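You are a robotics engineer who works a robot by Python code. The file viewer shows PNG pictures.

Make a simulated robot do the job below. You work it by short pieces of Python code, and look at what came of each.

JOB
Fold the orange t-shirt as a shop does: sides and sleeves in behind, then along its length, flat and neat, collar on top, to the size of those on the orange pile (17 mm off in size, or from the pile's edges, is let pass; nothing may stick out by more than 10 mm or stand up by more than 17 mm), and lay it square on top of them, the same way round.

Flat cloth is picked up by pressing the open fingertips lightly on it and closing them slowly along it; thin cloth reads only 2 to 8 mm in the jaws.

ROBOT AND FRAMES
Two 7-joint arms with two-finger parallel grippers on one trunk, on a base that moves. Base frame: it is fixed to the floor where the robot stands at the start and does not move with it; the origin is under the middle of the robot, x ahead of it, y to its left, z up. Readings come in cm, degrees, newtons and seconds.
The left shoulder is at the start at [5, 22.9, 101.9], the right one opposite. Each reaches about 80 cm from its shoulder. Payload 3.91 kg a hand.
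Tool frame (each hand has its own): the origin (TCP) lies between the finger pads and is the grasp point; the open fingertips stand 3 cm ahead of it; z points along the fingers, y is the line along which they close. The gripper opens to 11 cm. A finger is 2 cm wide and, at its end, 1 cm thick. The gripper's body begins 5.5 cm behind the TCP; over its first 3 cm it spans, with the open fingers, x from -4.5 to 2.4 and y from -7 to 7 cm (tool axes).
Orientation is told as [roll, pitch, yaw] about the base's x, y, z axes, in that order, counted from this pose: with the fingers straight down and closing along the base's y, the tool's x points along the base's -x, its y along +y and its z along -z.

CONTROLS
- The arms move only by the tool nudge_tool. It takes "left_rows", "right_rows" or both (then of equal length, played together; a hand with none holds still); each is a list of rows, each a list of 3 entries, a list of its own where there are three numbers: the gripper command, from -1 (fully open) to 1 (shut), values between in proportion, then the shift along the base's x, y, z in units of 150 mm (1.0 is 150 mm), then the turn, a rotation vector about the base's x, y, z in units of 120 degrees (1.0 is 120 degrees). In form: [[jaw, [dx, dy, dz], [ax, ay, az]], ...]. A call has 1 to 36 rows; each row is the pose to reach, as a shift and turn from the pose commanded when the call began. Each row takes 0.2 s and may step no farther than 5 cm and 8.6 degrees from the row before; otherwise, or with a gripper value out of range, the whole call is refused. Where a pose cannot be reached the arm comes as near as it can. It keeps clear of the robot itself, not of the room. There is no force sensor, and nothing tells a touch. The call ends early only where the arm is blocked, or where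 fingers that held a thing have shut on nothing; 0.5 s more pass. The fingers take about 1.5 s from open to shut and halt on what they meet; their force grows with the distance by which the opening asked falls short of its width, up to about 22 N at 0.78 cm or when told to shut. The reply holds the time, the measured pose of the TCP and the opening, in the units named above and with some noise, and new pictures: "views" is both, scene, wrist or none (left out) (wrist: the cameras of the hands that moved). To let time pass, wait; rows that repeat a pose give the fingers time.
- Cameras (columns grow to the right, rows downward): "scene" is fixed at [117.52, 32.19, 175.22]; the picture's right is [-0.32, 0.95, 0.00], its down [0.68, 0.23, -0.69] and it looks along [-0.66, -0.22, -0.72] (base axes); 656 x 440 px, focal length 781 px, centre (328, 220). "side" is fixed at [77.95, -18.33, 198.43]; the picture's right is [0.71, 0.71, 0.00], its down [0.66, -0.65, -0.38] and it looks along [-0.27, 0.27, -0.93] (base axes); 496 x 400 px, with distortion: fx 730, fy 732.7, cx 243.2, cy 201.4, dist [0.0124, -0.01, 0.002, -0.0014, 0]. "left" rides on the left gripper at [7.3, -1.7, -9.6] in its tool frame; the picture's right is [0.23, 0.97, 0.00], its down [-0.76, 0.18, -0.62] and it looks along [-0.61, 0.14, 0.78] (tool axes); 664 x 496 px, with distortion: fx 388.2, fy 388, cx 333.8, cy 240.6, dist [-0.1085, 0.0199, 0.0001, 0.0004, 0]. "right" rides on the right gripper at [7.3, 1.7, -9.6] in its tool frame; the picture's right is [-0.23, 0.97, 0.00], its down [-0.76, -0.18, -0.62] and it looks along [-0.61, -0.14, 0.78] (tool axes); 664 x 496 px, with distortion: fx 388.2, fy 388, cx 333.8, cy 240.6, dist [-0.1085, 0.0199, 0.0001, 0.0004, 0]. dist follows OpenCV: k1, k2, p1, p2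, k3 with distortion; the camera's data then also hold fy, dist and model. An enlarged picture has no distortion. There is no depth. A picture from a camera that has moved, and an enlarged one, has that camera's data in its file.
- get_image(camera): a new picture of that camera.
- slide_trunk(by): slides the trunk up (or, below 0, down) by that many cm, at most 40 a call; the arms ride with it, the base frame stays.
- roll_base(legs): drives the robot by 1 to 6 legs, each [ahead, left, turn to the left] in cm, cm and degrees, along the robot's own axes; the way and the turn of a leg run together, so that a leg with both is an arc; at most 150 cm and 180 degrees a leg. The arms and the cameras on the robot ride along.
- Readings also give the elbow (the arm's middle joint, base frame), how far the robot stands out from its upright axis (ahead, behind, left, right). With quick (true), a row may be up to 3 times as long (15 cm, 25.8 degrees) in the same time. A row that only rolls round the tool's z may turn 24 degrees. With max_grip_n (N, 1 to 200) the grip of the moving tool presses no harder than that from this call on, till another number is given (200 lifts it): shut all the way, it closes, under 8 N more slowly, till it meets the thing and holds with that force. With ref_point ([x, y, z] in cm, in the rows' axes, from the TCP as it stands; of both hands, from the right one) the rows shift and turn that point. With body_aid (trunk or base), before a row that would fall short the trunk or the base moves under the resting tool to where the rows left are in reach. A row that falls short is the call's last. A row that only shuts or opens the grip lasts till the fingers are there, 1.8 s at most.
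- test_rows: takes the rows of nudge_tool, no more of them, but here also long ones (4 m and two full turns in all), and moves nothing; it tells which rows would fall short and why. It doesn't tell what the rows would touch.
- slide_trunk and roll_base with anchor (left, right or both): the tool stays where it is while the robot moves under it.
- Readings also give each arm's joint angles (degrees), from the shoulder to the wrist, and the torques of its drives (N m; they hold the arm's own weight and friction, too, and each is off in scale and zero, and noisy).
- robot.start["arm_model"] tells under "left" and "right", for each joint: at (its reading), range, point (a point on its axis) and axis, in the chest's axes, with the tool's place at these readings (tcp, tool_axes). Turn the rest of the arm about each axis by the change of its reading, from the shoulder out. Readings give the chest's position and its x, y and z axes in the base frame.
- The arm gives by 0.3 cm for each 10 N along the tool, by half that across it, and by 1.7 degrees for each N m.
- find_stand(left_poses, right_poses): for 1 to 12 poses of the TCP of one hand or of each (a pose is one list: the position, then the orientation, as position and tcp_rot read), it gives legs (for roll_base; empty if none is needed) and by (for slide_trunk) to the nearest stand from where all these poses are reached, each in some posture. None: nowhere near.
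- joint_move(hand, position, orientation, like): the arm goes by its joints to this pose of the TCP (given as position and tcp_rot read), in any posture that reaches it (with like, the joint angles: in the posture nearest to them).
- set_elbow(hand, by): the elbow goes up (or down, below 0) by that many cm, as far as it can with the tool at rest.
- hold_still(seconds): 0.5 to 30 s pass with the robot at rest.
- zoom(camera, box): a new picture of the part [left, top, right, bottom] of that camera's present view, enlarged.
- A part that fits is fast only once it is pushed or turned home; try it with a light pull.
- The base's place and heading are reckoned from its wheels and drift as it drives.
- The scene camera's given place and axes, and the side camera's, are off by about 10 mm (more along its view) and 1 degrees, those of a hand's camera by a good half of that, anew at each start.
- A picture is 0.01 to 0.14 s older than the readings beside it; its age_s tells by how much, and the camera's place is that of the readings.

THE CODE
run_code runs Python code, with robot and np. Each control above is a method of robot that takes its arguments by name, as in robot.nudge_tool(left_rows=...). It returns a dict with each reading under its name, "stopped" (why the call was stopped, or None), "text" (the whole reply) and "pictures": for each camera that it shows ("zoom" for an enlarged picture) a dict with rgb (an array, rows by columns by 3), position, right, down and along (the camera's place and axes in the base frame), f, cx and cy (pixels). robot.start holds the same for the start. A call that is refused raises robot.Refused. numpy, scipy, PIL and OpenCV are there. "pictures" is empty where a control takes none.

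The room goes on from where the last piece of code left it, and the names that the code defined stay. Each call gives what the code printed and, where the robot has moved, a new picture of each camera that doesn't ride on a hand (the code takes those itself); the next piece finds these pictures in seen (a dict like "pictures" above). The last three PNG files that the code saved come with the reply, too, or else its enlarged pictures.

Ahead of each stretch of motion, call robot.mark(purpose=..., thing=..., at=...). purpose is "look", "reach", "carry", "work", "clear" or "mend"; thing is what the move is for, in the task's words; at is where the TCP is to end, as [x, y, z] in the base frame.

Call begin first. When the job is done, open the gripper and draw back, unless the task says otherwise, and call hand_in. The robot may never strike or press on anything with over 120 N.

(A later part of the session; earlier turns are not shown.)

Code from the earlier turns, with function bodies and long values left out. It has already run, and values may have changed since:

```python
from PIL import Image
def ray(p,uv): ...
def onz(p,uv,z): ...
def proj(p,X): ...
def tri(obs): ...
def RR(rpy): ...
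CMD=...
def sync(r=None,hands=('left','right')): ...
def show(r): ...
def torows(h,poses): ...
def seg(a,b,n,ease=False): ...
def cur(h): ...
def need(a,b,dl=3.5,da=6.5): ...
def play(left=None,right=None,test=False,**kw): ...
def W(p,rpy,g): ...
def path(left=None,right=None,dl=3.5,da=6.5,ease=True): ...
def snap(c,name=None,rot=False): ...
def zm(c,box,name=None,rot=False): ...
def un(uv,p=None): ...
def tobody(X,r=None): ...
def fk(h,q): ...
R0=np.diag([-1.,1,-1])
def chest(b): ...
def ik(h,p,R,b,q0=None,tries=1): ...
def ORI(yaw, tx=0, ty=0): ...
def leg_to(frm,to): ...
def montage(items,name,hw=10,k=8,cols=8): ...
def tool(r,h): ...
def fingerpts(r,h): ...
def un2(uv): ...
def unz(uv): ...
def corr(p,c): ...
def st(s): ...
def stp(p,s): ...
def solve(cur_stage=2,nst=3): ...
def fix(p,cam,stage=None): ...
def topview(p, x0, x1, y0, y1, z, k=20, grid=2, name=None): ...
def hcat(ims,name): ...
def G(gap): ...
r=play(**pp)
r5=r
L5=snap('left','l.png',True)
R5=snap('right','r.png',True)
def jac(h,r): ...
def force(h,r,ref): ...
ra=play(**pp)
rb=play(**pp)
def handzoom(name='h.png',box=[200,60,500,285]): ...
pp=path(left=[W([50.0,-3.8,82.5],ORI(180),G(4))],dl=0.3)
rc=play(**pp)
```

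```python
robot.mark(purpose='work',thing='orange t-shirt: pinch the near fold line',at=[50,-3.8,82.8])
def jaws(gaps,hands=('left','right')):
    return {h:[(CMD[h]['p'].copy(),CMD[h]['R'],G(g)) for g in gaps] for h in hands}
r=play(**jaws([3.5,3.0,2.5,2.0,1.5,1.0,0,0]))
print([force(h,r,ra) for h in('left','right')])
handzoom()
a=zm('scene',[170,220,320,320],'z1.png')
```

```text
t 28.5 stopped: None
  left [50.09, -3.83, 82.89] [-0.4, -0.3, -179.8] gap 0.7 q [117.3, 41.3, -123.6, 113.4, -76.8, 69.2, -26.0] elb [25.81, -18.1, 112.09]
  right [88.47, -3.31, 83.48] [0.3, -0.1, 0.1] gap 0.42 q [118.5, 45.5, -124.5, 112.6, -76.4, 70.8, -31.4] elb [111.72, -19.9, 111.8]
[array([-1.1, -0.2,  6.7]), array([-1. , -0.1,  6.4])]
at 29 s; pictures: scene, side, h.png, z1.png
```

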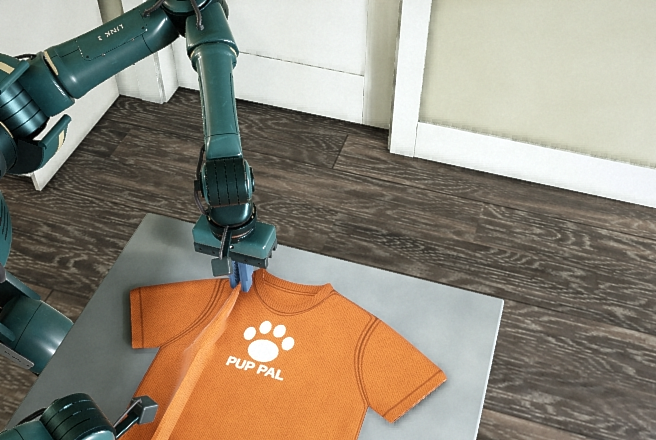

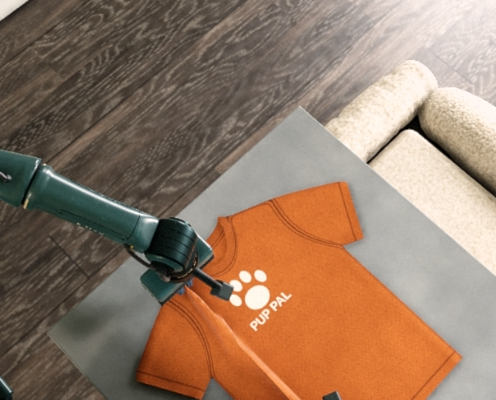

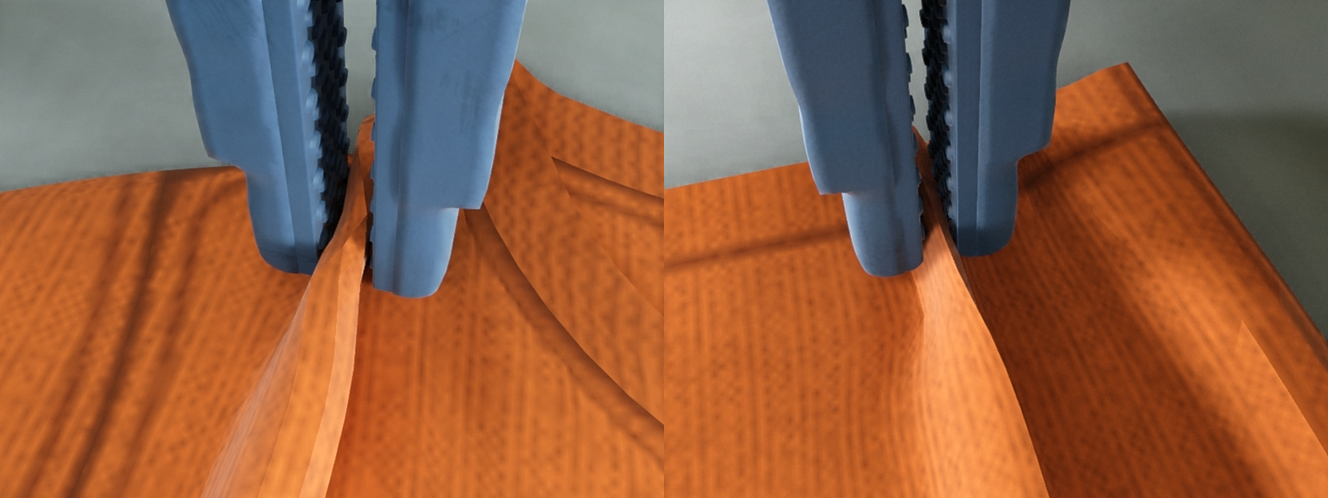

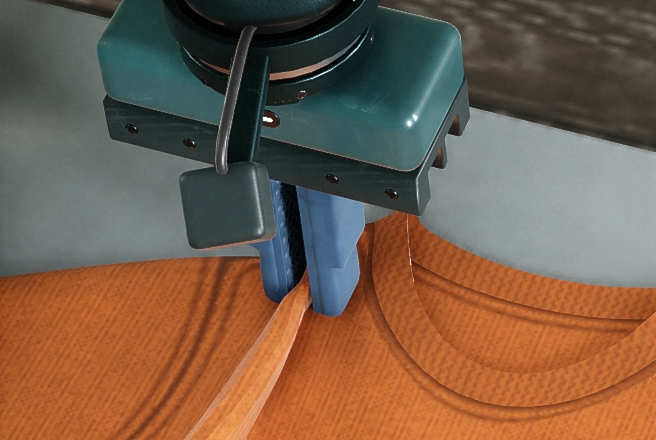

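```python
robot.mark(purpose='work',thing='orange t-shirt: fold the near side and sleeve under',at=[50,12,101.5])
def both(y,h,tx=0,g=1,xl=50.0,xr=88.5,dy=0.45,zl=82.88,zr=83.47):
    return W([xl,y,zl+h],ORI(180,tx),g),W([xr,y+dy,zr+h],ORI(0,tx),g)
def two(ws,**k): return path(left=[w[0] for w in ws],right=[w[1] for w in ws],**k)
r=play(**two([both(-3.6,1.5),both(3,10)],dl=1.6))
L7=snap('left','l.png',True);R7=snap('right','r.png',True)
a=zm('scene',[100,200,460,440],'z1.png')
```

```text
t 30.8 stopped: None
  left [50.05, 2.97, 92.98] [0.0, -0.5, -179.8] gap 0.39 q [122.0, 35.6, -116.7, 93.4, -65.1, 82.8, -39.6] elb [28.4, -17.51, 114.99]
  right [88.47, 3.49, 93.57] [0.0, -0.1, 0.1] gap 0.42 q [123.0, 38.2, -117.9, 91.9, -64.8, 83.8, -44.4] elb [108.61, -18.7, 115.0]
at 31 s; pictures: scene, side, l.png, r.png, z1.png
```

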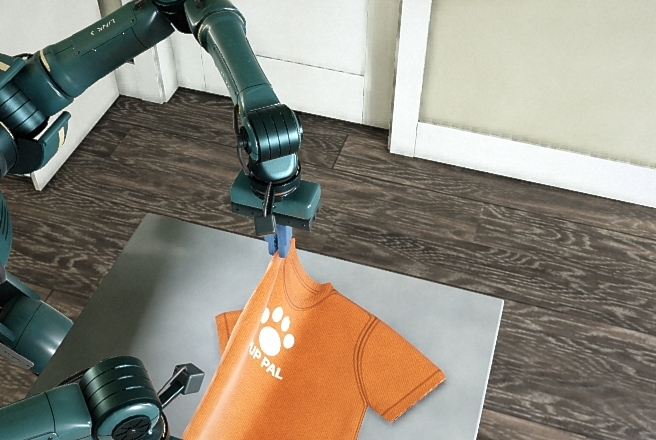

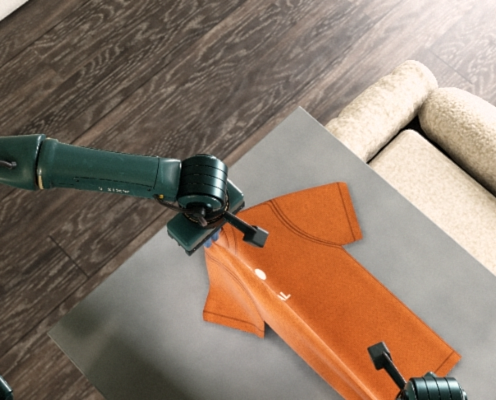

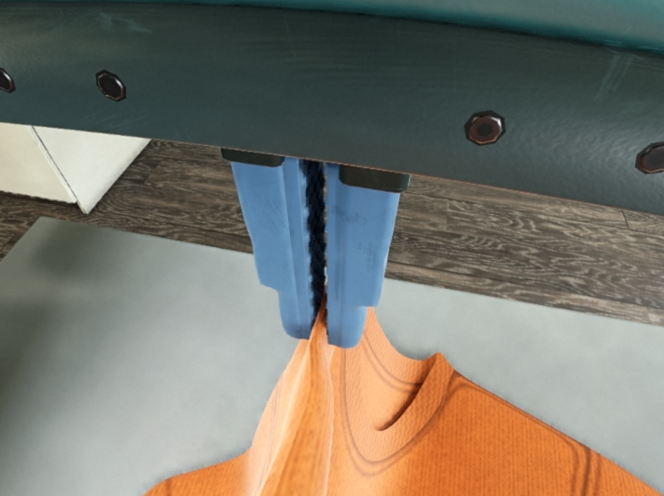

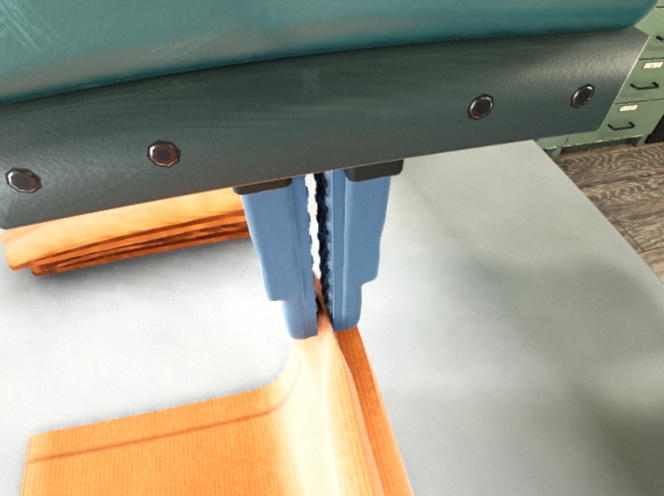

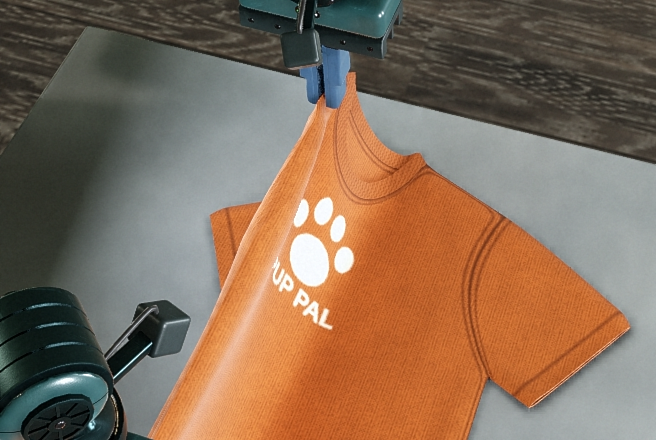

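```python
r=play(**two([both(11,18.5)],dl=1.6))
L8=snap('left','l.png',True);R8=snap('right','r.png',True)
a=zm('side',[150,120,496,400],'z1.png')
```

```text
t 33.1 stopped: None
  left [50.02, 11.04, 101.49] [-0.1, -0.1, -179.7] gap 0.39 q [120.6, 22.5, -112.0, 60.1, -61.4, 96.3, -55.8] elb [34.88, -14.6, 116.21]
  right [88.51, 11.45, 102.04] [0.0, 0.0, 0.2] gap 0.42 q [121.0, 23.8, -113.2, 57.6, -61.3, 97.4, -60.5] elb [101.59, -15.19, 116.2]
at 34 s; pictures: scene, side, l.png, r.png, z1.png
```

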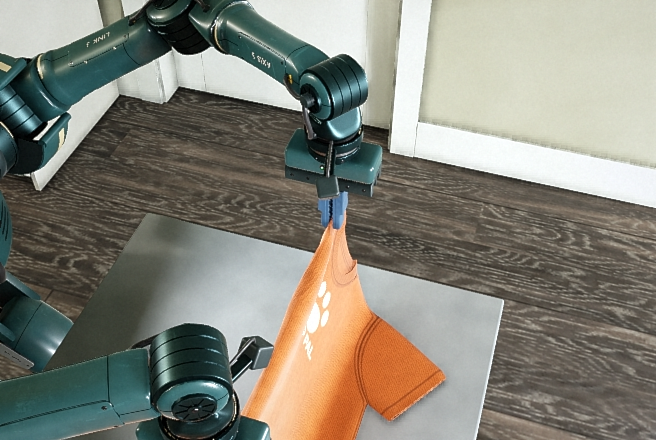

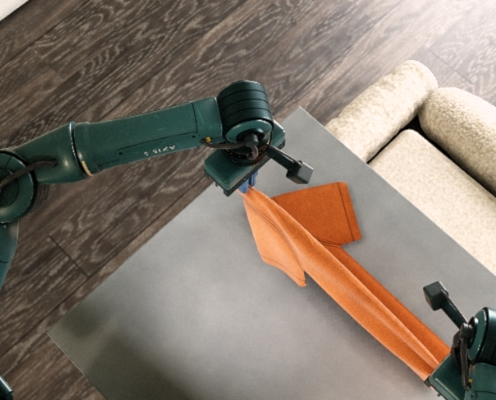

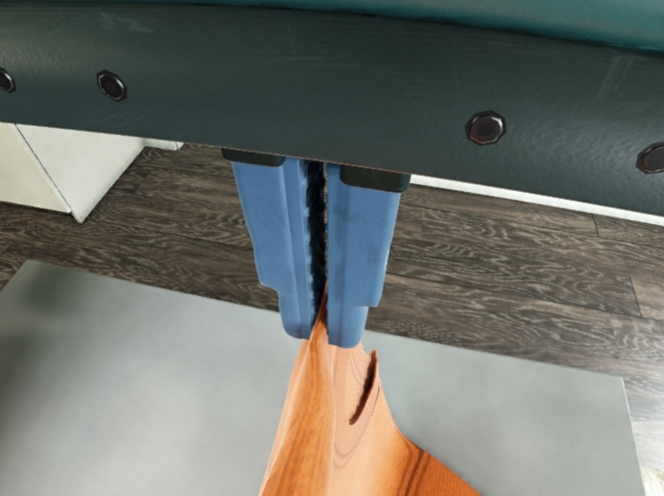

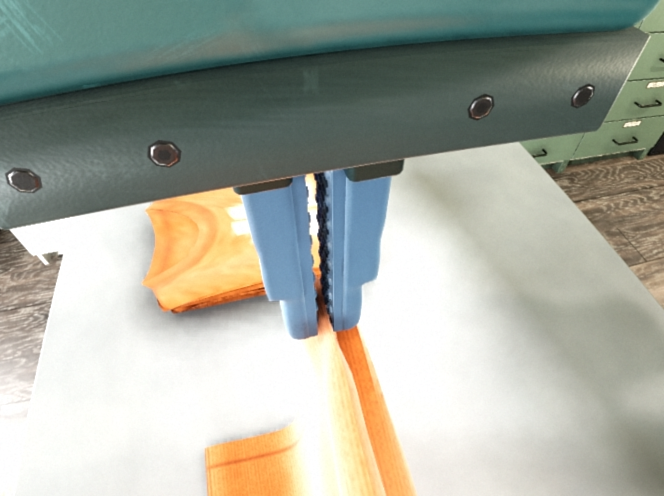

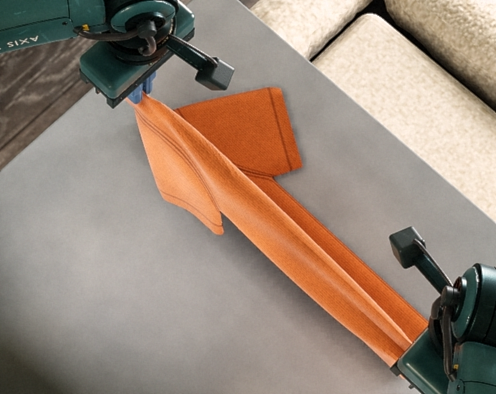

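```python
def onx(p,uv,x):
    o,d=ray(p,uv);return (o+d*(x-o[0])/d[0]).round(1)
def ony(p,uv,y):
    o,d=ray(p,uv);return (o+d*(y-o[1])/d[1]).round(1)
af=fix(a,'side')
for n,uv in dict(tip=(163,197),low=(222,234),pit=(222,213),mid=(300,288),hem=(391,366)).items():
    print(n,[onz(af,uv,z).round(1) for z in (80.3,83,86,90,93)])
a=zm('side',[220,170,340,300],'z1.png')
```

```text
tip [array([56.1,  9.1, 80.3]), array([56.6,  8.5, 83. ]), array([57.2,  7.8, 86. ]), array([58. ,  6.8, 90. ]), array([58.6,  6.1, 93. ])]
low [array([64.2, 10.9, 80.3]), array([64.5, 10.2, 83. ]), array([64.9,  9.4, 86. ]), array([65.4,  8.4, 90. ]), array([65.8,  7.6, 93. ])]
pit [array([62.4, 12.7, 80.3]), array([62.8, 12. , 83. ]), array([63.2, 11.2, 86. ]), array([63.8, 10.1, 90. ]), array([64.3,  9.3, 93. ])]
mid [array([74.9, 12.6, 80.3]), array([75. , 11.9, 83. ]), array([75.1, 11.1, 86. ]), array([75.3, 10. , 90. ]), array([75.4,  9.2, 93. ])]
hem [array([87.9, 13.3, 80.3]), array([87.7, 12.6, 83. ]), array([87.5, 11.8, 86. ]), array([87.3, 10.7, 90. ]), array([87. ,  9.8, 93. ])]
at 34 s; pictures: z1.png
```

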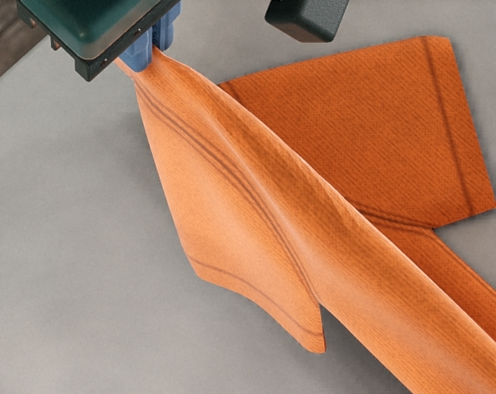

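```python
def tipW(tip,R,g): # pose from the fingertip centre
    return (np.array(tip,float)-3*(R.as_matrix()@R0)[:,2],R,g)
def btip(y,h,tx=0,g=1,xl=50.0,xr=88.5,dy=0.45,zl=79.88,zr=80.47):
    return tipW([xl,y,zl+h],ORI(180,tx),g),tipW([xr,y+dy,zr+h],ORI(0,tx),g)
pp=two([btip(14.5,16.7,14),btip(14,15,18),btip(10.5,14,22),btip(3.5,6.6,32),btip(0,4.8,32),btip(-5.5,1.1,28)],dl=1.3,da=5)
print(len(pp['left']));t=play(**pp,test=True)
if 'every row' in t['text']:
    r=play(**pp)
    L9=snap('left','l.png',True);R9=snap('right','r.png',True)
    a=zm('side',[110,140,490,400],'z1.png')
```

```text
26
every row is in reach
t 39.9 stopped: None
  left [50.01, -6.88, 83.69] [-28.2, -0.2, 179.9] gap 0.39 q [118.5, 49.8, -124.0, 139.2, -116.7, 68.8, 4.5] elb [22.4, -21.01, 111.01]
  right [88.51, -6.45, 84.26] [28.0, -0.3, -0.2] gap 0.41 q [120.1, 56.5, -124.8, 138.8, -115.4, 68.3, -3.1] elb [115.71, -24.01, 110.1]
at 40 s; pictures: scene, side, l.png, r.png, z1.png
```

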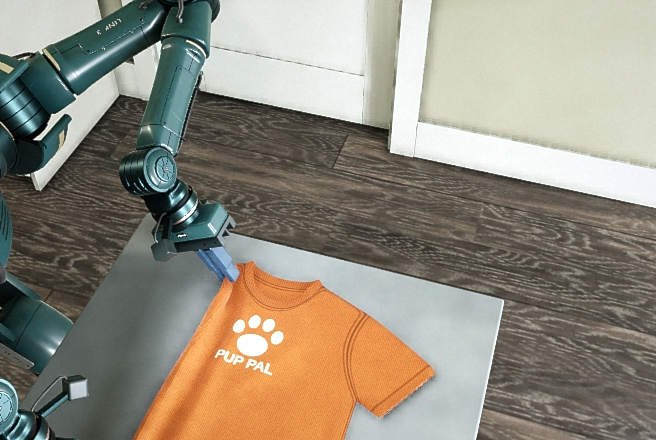

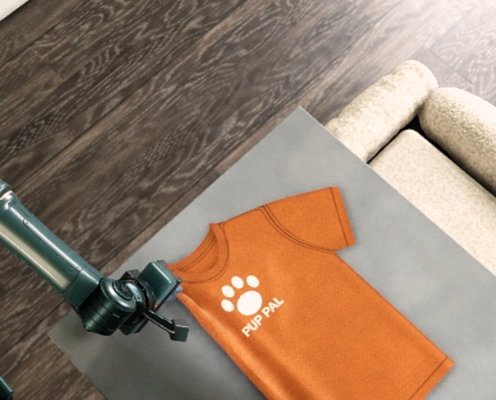

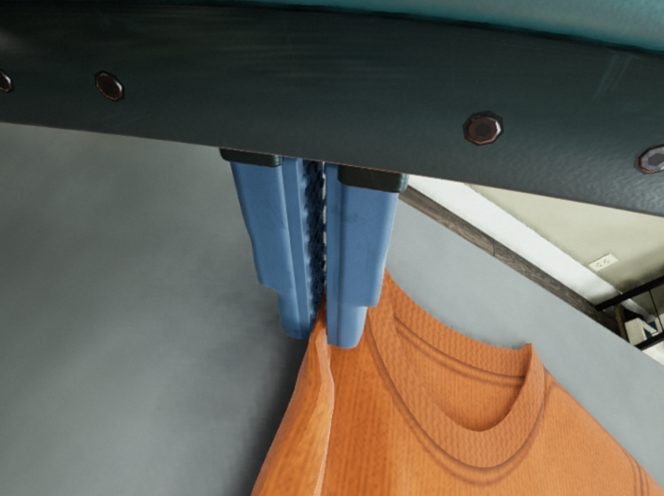

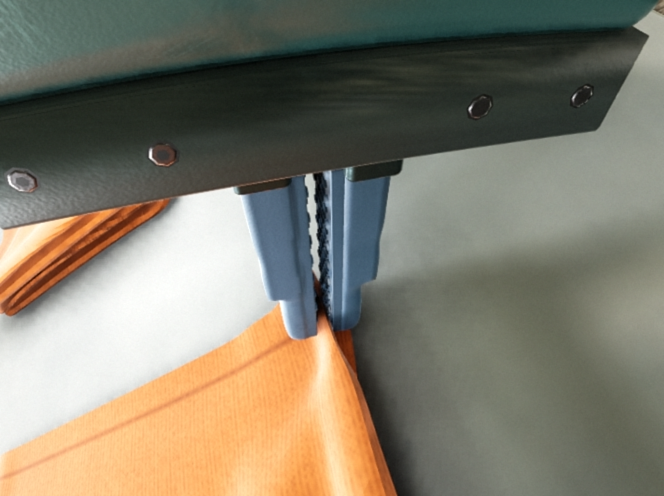

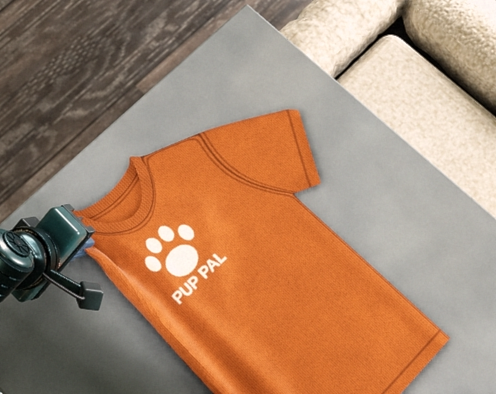

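```python
robot.mark(purpose='clear',thing='orange t-shirt',at=[50,-7,89])
pp=two([btip(-5.7,1.25,27,G(1.8)),btip(-6.1,1.5,24,G(3.2)),btip(-6.8,1.8,20,G(4)),btip(-7.6,2.6,15,G(4)),btip(-7.0,6,5,G(4))],dl=1.0,da=5)
r=play(**pp)
L9=snap('left','l.png',True);R9=snap('right','r.png',True)
def fixedtop(name='t2.png',x0=40,x1=96,y0=-16,y1=32,z=80.5):
    global SDn,SCn
    SDn=snap('side');SCn=snap('scene')
    hcat([topview(fix(SDn,'side'),x0,x1,y0,y1,z,12),topview(fix(SCn,'scene'),x0,x1,y0,y1,z,12)],name)
fixedtop()
```

```text
t 42.2 stopped: None
  left [50.0, -7.27, 88.95] [-5.1, -0.1, -180.0] gap 3.97 q [124.2, 47.7, -116.8, 123.6, -76.2, 76.1, -20.1] elb [23.31, -21.41, 113.59]
  right [88.5, -6.78, 89.52] [5.2, 0.0, 0.0] gap 3.94 q [125.6, 52.2, -118.0, 122.9, -76.2, 77.7, -25.5] elb [114.21, -23.41, 113.01]
at 42 s; pictures: scene, side, l.png, r.png, t2.png
```

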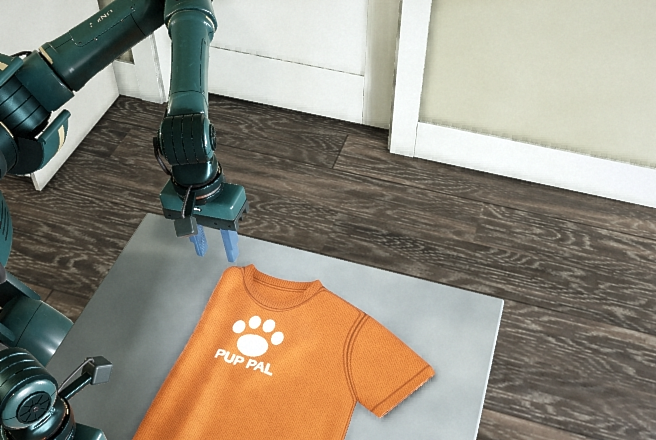

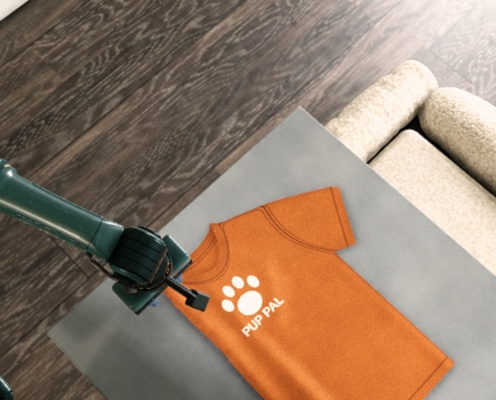

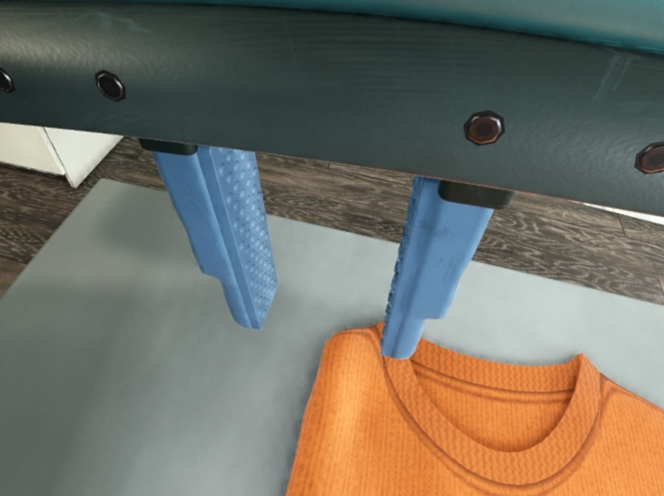

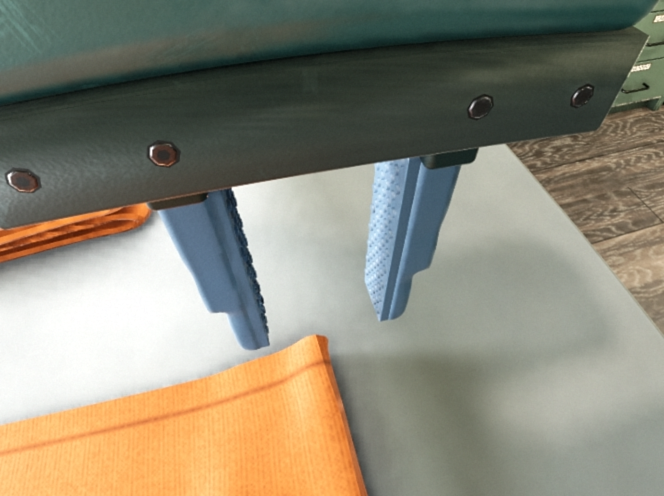

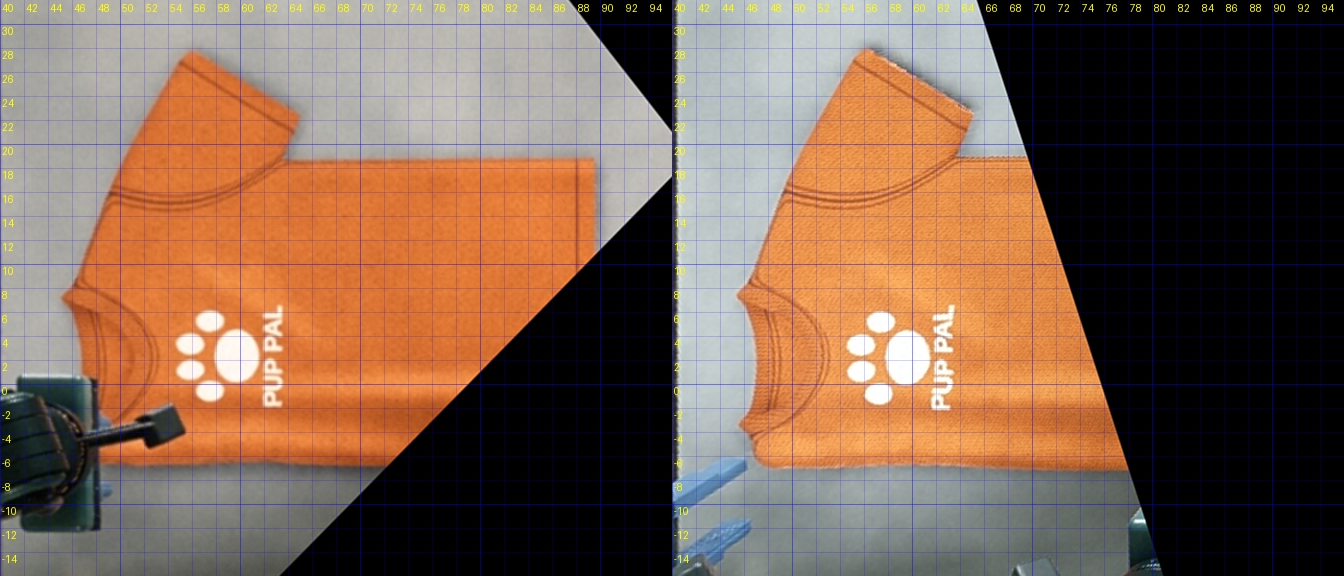

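```python
tl=topview(fix(L9,'left'),40,60,-12,18,80.3,22,1);tr=topview(fix(R9,'right'),78,98,-12,18,80.7,22,1)
robot.mark(purpose='reach',thing='orange t-shirt, far side fold line',at=[49.8,11.3,85.5])
r=play(**two([btip(11.3,2.6,0,G(4),xl=49.8,xr=88.1)],dl=2.8));r10=r
L10=snap('left');R10=snap('right')
hcat([tl,tr],'t0.png')
hcat([topview(fix(L10,'left'),40,60,-8,22,79.8,22,1),topview(fix(R10,'right'),78,98,-8,22,80.4,22,1)],'t1.png')
```

```text
t 44.0 stopped: None
  left [49.85, 11.29, 85.56] [-0.1, 0.0, -179.9] gap 3.97 q [107.1, 27.0, -115.0, 71.3, -69.8, 79.3, -50.7] elb [32.6, -12.88, 109.4]
  right [88.07, 11.71, 86.13] [0.0, 0.1, 0.1] gap 3.94 q [107.6, 28.4, -115.4, 69.6, -69.3, 80.2, -54.3] elb [103.99, -13.4, 109.51]
at 44 s; pictures: scene, side, t0.png, t1.png
```

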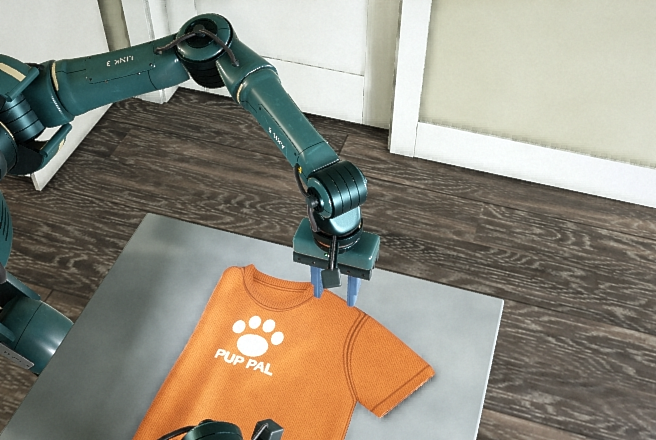

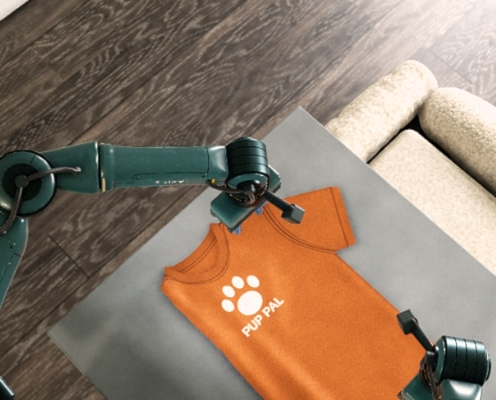

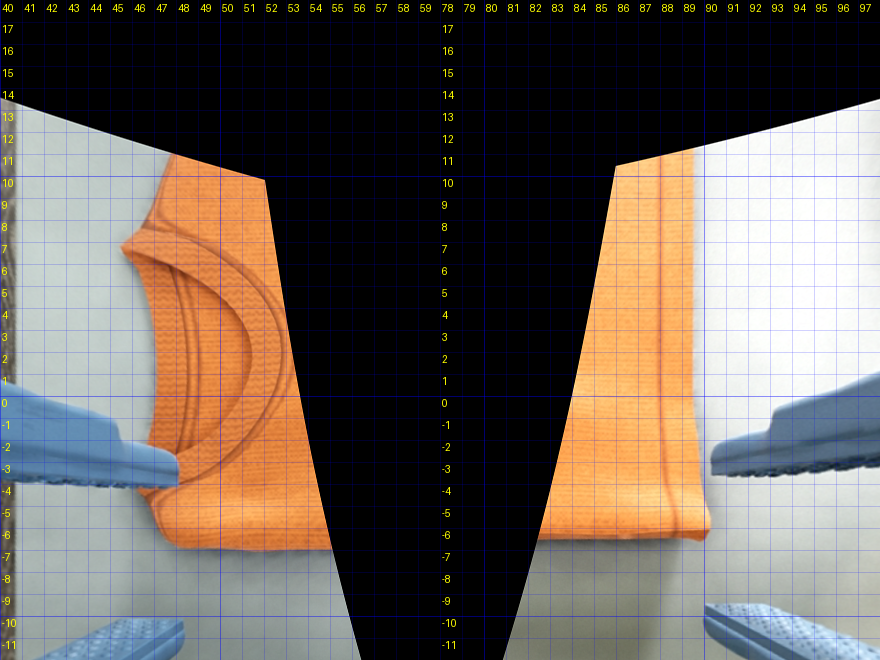

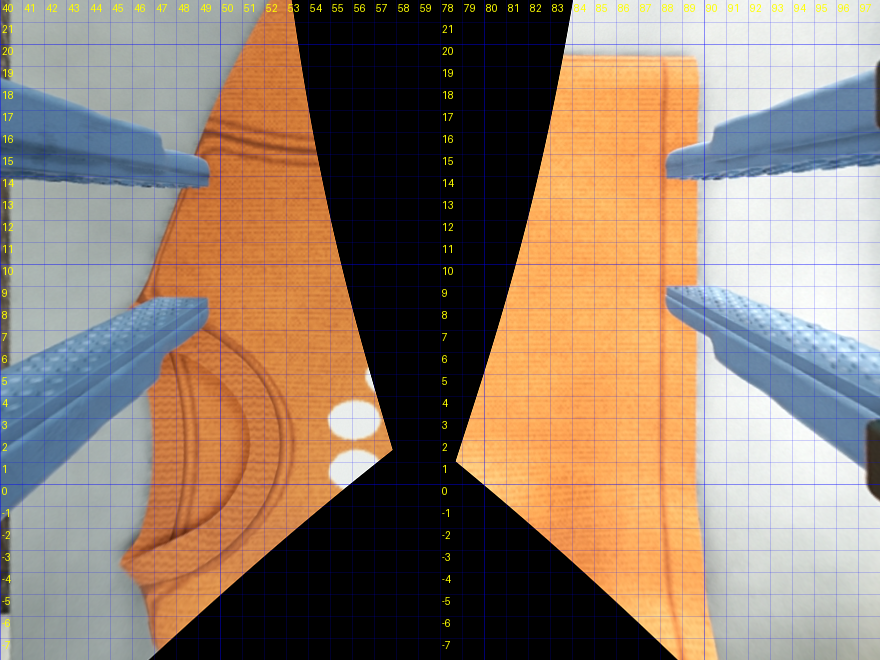

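```python
B2=dict(xl=49.9,xr=88.15,dy=0.8)
r=play(**two([btip(11.1,0.6,0,G(4),**B2),btip(11.1,-0.4,0,G(4),**B2)],dl=0.7));r11=r
print([force(h,r,r10) for h in('left','right')],[CMD[h]['p'] for h in CMD])
```

```text
t 45.2 stopped: None
  left [49.88, 11.06, 82.79] [-0.4, 0.1, -179.9] gap 3.96 q [104.6, 27.3, -115.7, 72.4, -71.7, 76.1, -49.7] elb [32.4, -12.61, 108.1]
  right [88.14, 11.88, 83.56] [0.4, 0.0, -0.1] gap 3.93 q [105.0, 28.3, -116.0, 69.6, -70.9, 77.3, -53.9] elb [104.0, -13.09, 108.29]
[array([-1.5, -0.5,  5.7]), array([ 1.2, -1.6,  8.7])] [array([49.9 , 11.1 , 82.48]), array([88.15, 11.9 , 83.07])]
at 45 s; pictures: scene, side
```

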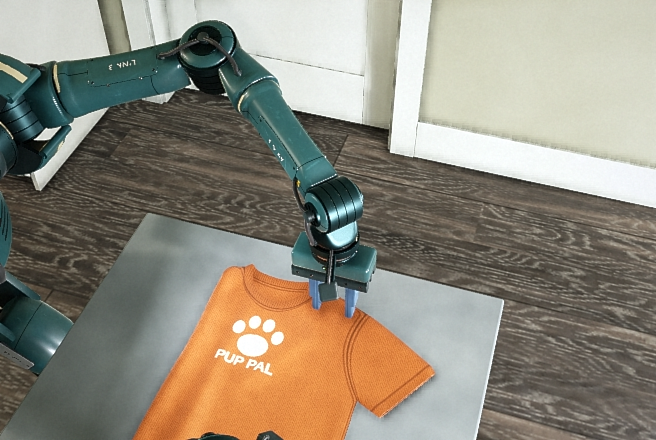

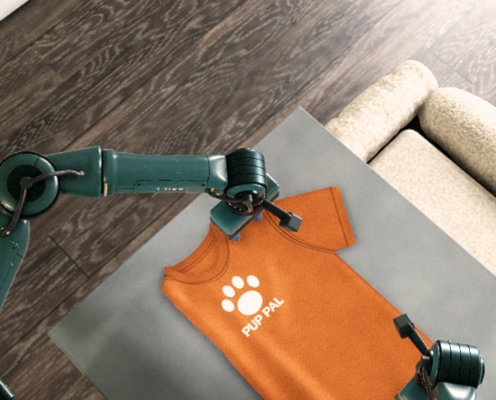

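```python
robot.mark(purpose='work',thing='orange t-shirt: pinch the far fold line',at=[49.9,11.1,82.8])
r=play(**jaws([3.3,2.6,1.9,1.2,0]))
handzoom()
fixedtop()
```

```text
t 52.1 stopped: None
  left [49.93, 11.11, 82.8] [-0.2, -0.3, 180.0] gap 0.39 q [104.5, 26.9, -115.7, 72.0, -71.7, 76.6, -49.8] elb [32.6, -12.49, 108.1]
  right [88.15, 11.96, 83.54] [0.3, -0.2, -0.2] gap 0.44 q [105.0, 28.1, -116.0, 69.3, -70.9, 77.6, -53.8] elb [103.81, -13.01, 108.2]
at 52 s; pictures: scene, side, h.png, t2.png
```

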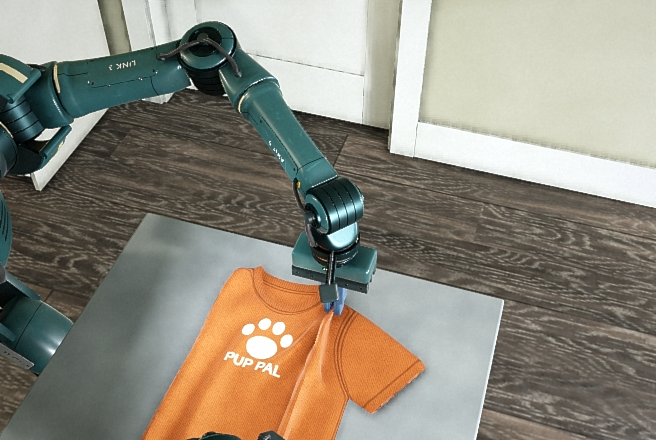

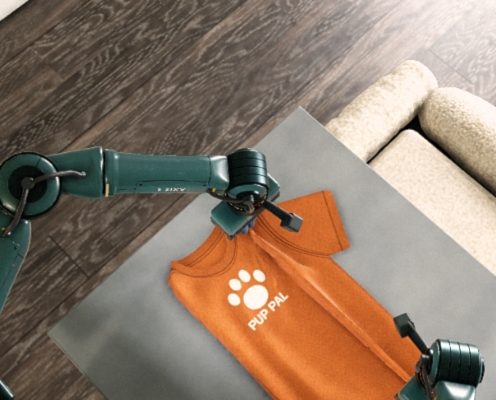

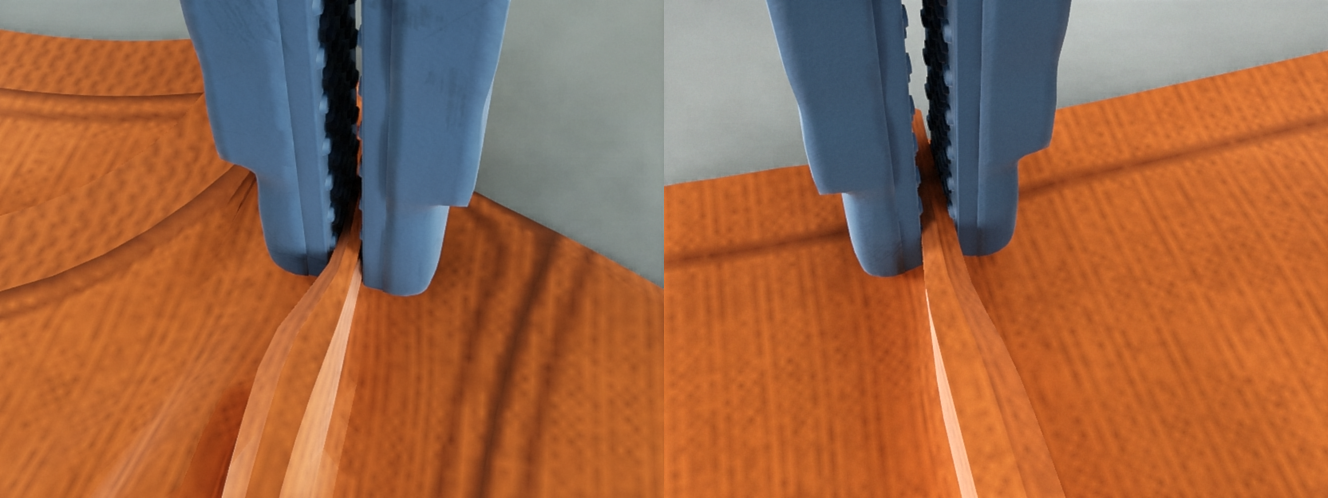

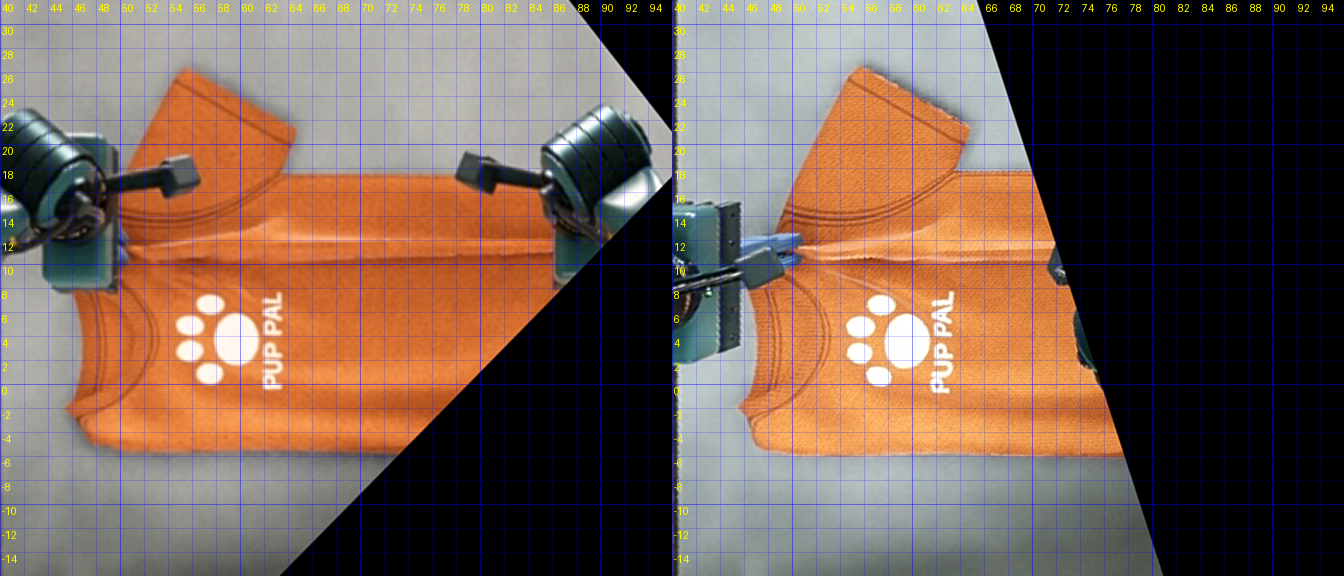

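```python
robot.mark(purpose='work',thing='orange t-shirt: fold the far side and sleeve under',at=[49.9,-4.5,99.5])
pp=two([btip(10.8,1.5,0,**B2),btip(3.5,10.5,-8,**B2),btip(-1.5,15.3,-14,**B2),btip(-5.5,16.6,-20,**B2)],dl=1.5,da=5)
r=play(**pp)
L12=snap('left','l.png',True);R12=snap('right','r.png',True)
a=zm('scene',[130,170,400,440],'z1.png')
```

```text
t 56.2 stopped: None
  left [49.89, -4.5, 99.4] [20.2, -0.2, -179.8] gap 0.39 q [123.9, 36.8, -109.9, 91.7, -47.6, 103.8, -37.1] elb [27.89, -18.4, 115.79]
  right [88.12, -3.67, 99.95] [-20.1, -0.1, 0.1] gap 0.42 q [124.9, 38.1, -111.5, 89.2, -48.4, 105.8, -41.5] elb [108.52, -19.2, 115.91]
at 57 s; pictures: scene, side, l.png, r.png, z1.png
```

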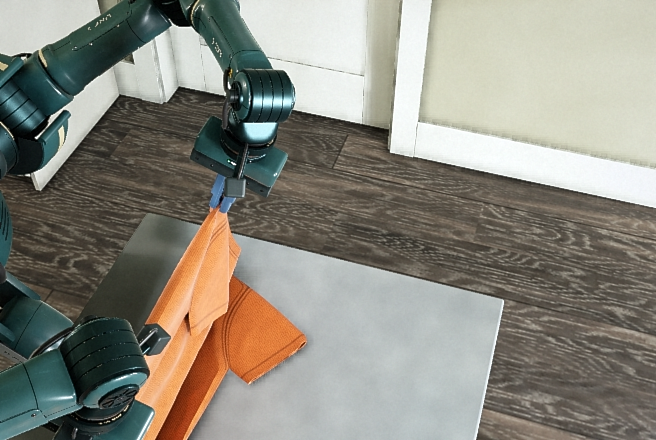

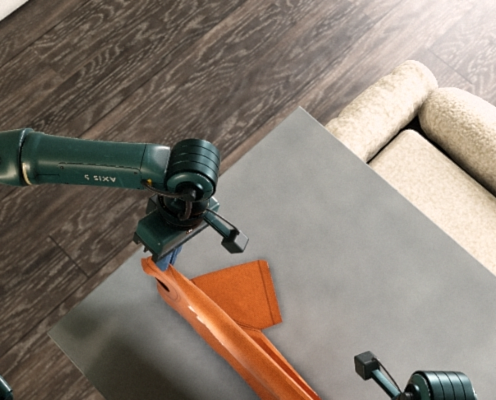

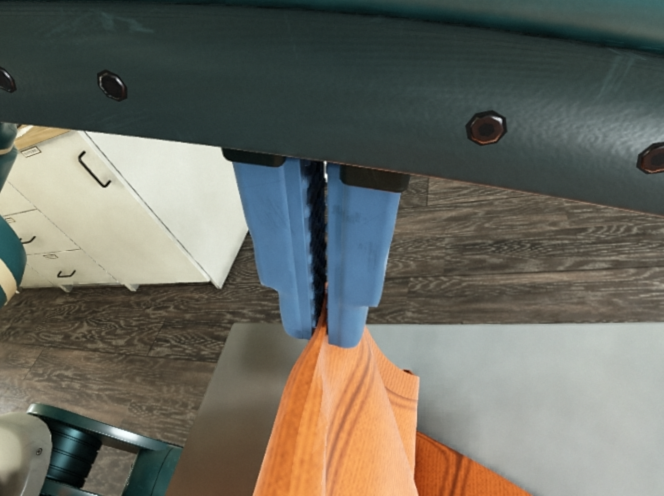

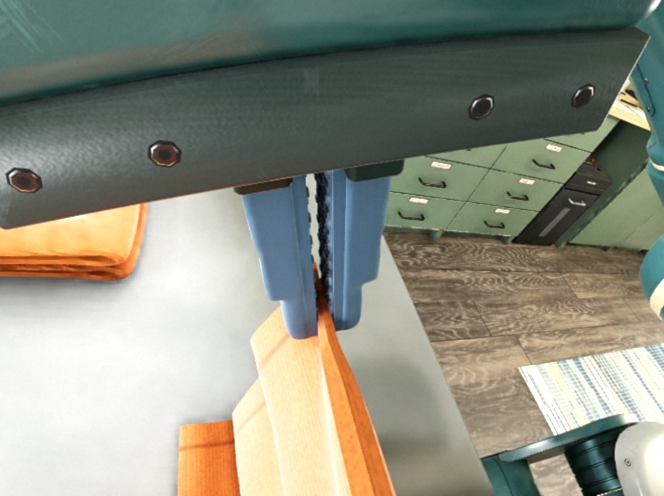

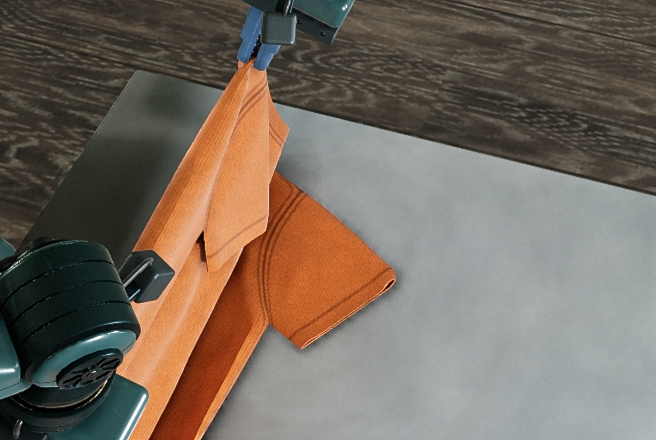

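```python
af=fix(a,'scene');Rf=fix(R12,'right');Lf=fix(L12,'left')
print('sleeve1 tip',onz(af,(396,280),80.2).round(1),'low',onz(af,(302,348),80.2).round(1),'pit',onz(af,(268,324),80.2).round(1))
print('sleeve2 tip',[onx(af,(266,231),x) for x in(55,56,57)],'low',[onx(af,(208,272),x) for x in(64,65)])
print('collar tip?',[onx(af,(288,128),x) for x in(44.5,45.5,46.5)],[onx(Lf,un((418,377)),x) for x in(44.5,45.5,46.5)],tri([(af,(288,128)),(Lf,un((418,377)))]))
print('flap1 hem corner',onz(Rf,un((180,423)),80.7).round(1),'belly',onx(Rf,un((232,412)),89.6),'flap2 corner',onx(Rf,un((250,340)),89.6))
b=zm('side',[110,230,330,400],'z2.png')
c=zm('scene',[170,180,290,360],'z1.png')
fixedtop()
```

```text
sleeve1 tip [56.6  9.4 80.2] low [65.5  4.1 80.2] pit [64.2  0.4 80.2]
sleeve2 tip [array([55. , -3.7, 80. ]), array([56. , -3.1, 81.5]), array([57. , -2.5, 83. ])] low [array([64. , -4.5, 85.4]), array([65. , -3.9, 87.1])]
collar tip? [array([44.5, -5.6, 82.1]), array([45.5, -5.1, 83.4]), array([46.5, -4.6, 84.6])] [array([44.5, -5.5, 79.8]), array([45.5, -5.1, 82.1]), array([46.5, -4.6, 84.4])] (array([46.74, -4.48, 84.94]), [0.02, 0.02])
flap1 hem corner [89.6 -0.6 80.7] belly [89.6 -3.9 81.9] flap2 corner [89.6 -3.3 92.1]
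at 57 s; pictures: z2.png, z1.png, t2.png
```

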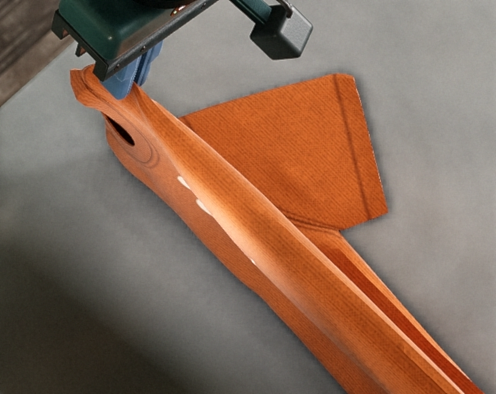

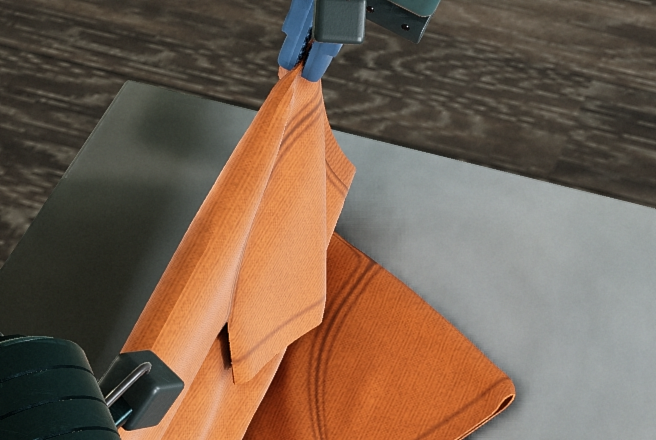

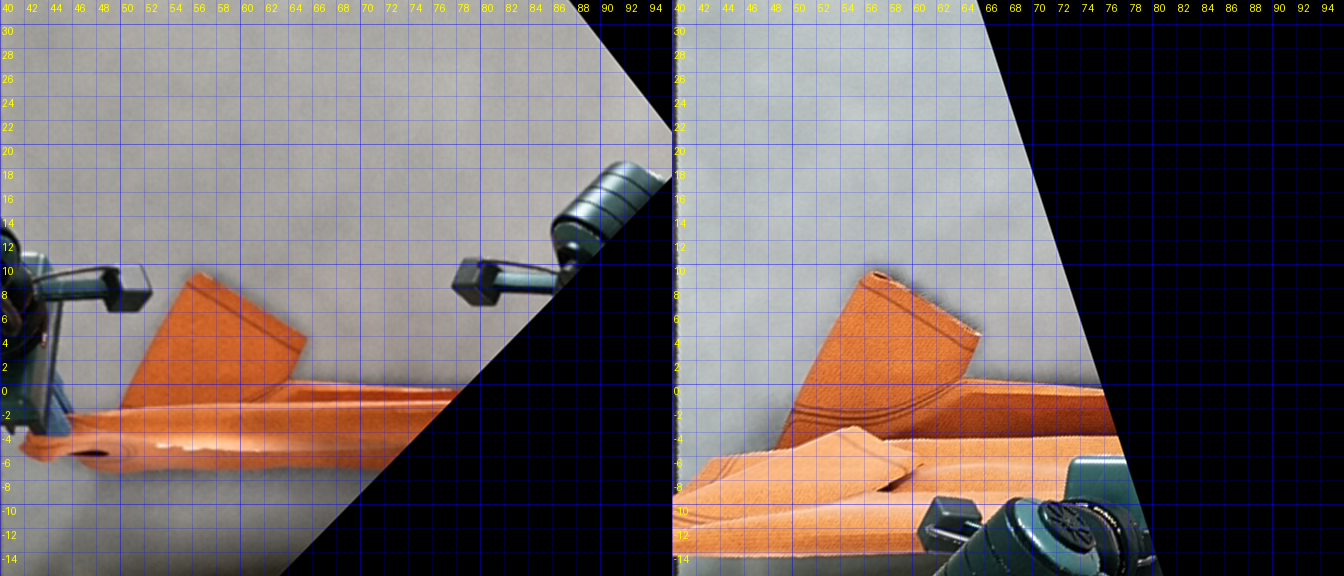

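```python
b=zm('right',[260,0,520,210],'z1.png',True)
b=zm('scene',[120,310,260,440],'z2.png')
b=zm('left',[170,0,430,195],'z3.png',True)
```

```text
at 57 s; pictures: z1.png, z2.png, z3.png
```

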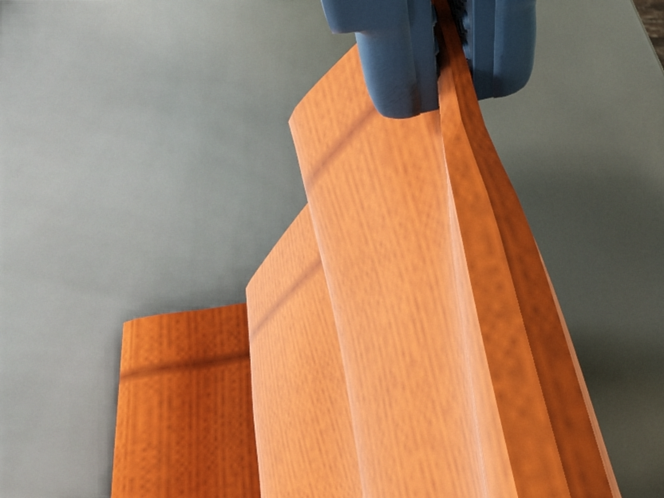

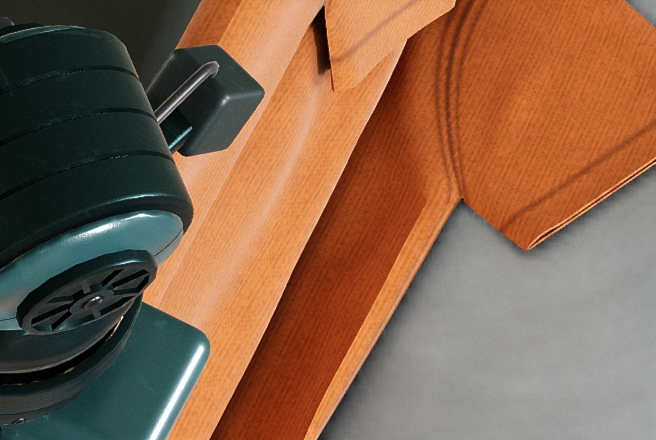

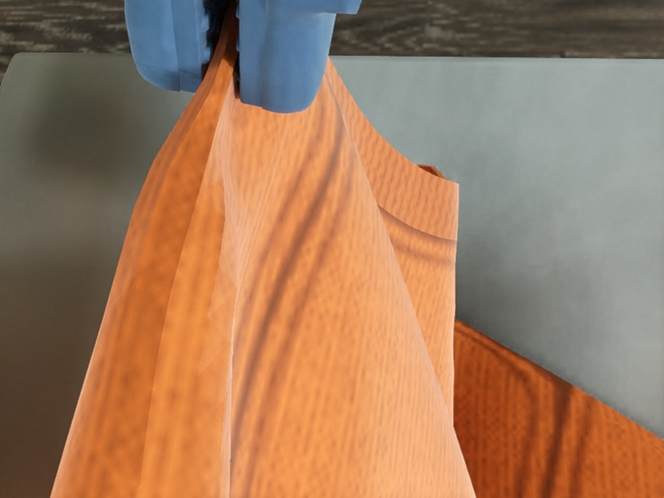

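```python
robot.mark(purpose='work',thing='orange t-shirt: fold the far side and sleeve under',at=[49.9,11,84])
pp=two([btip(-5.0,15.3,-22,**B2),btip(-1.5,13.5,-26,**B2),btip(1.0,10.6,-30,**B2)],dl=1.0,da=5)
r=play(**pp)
c=zm('scene',[170,220,350,400],'z1.png')
b=zm('right',[200,0,520,240],'z2.png',True)
```

```text
t 59.9 stopped: None
  left [49.88, 2.53, 93.09] [29.7, 0.0, 179.9] gap 0.39 q [110.2, 25.7, -111.9, 67.1, -49.9, 109.3, -50.3] elb [33.19, -13.09, 111.11]
  right [88.17, 3.35, 93.65] [-30.1, 0.0, 0.0] gap 0.42 q [111.4, 25.6, -115.0, 63.2, -49.3, 111.0, -55.3] elb [102.58, -13.4, 111.5]
at 60 s; pictures: scene, side, z1.png, z2.png
```

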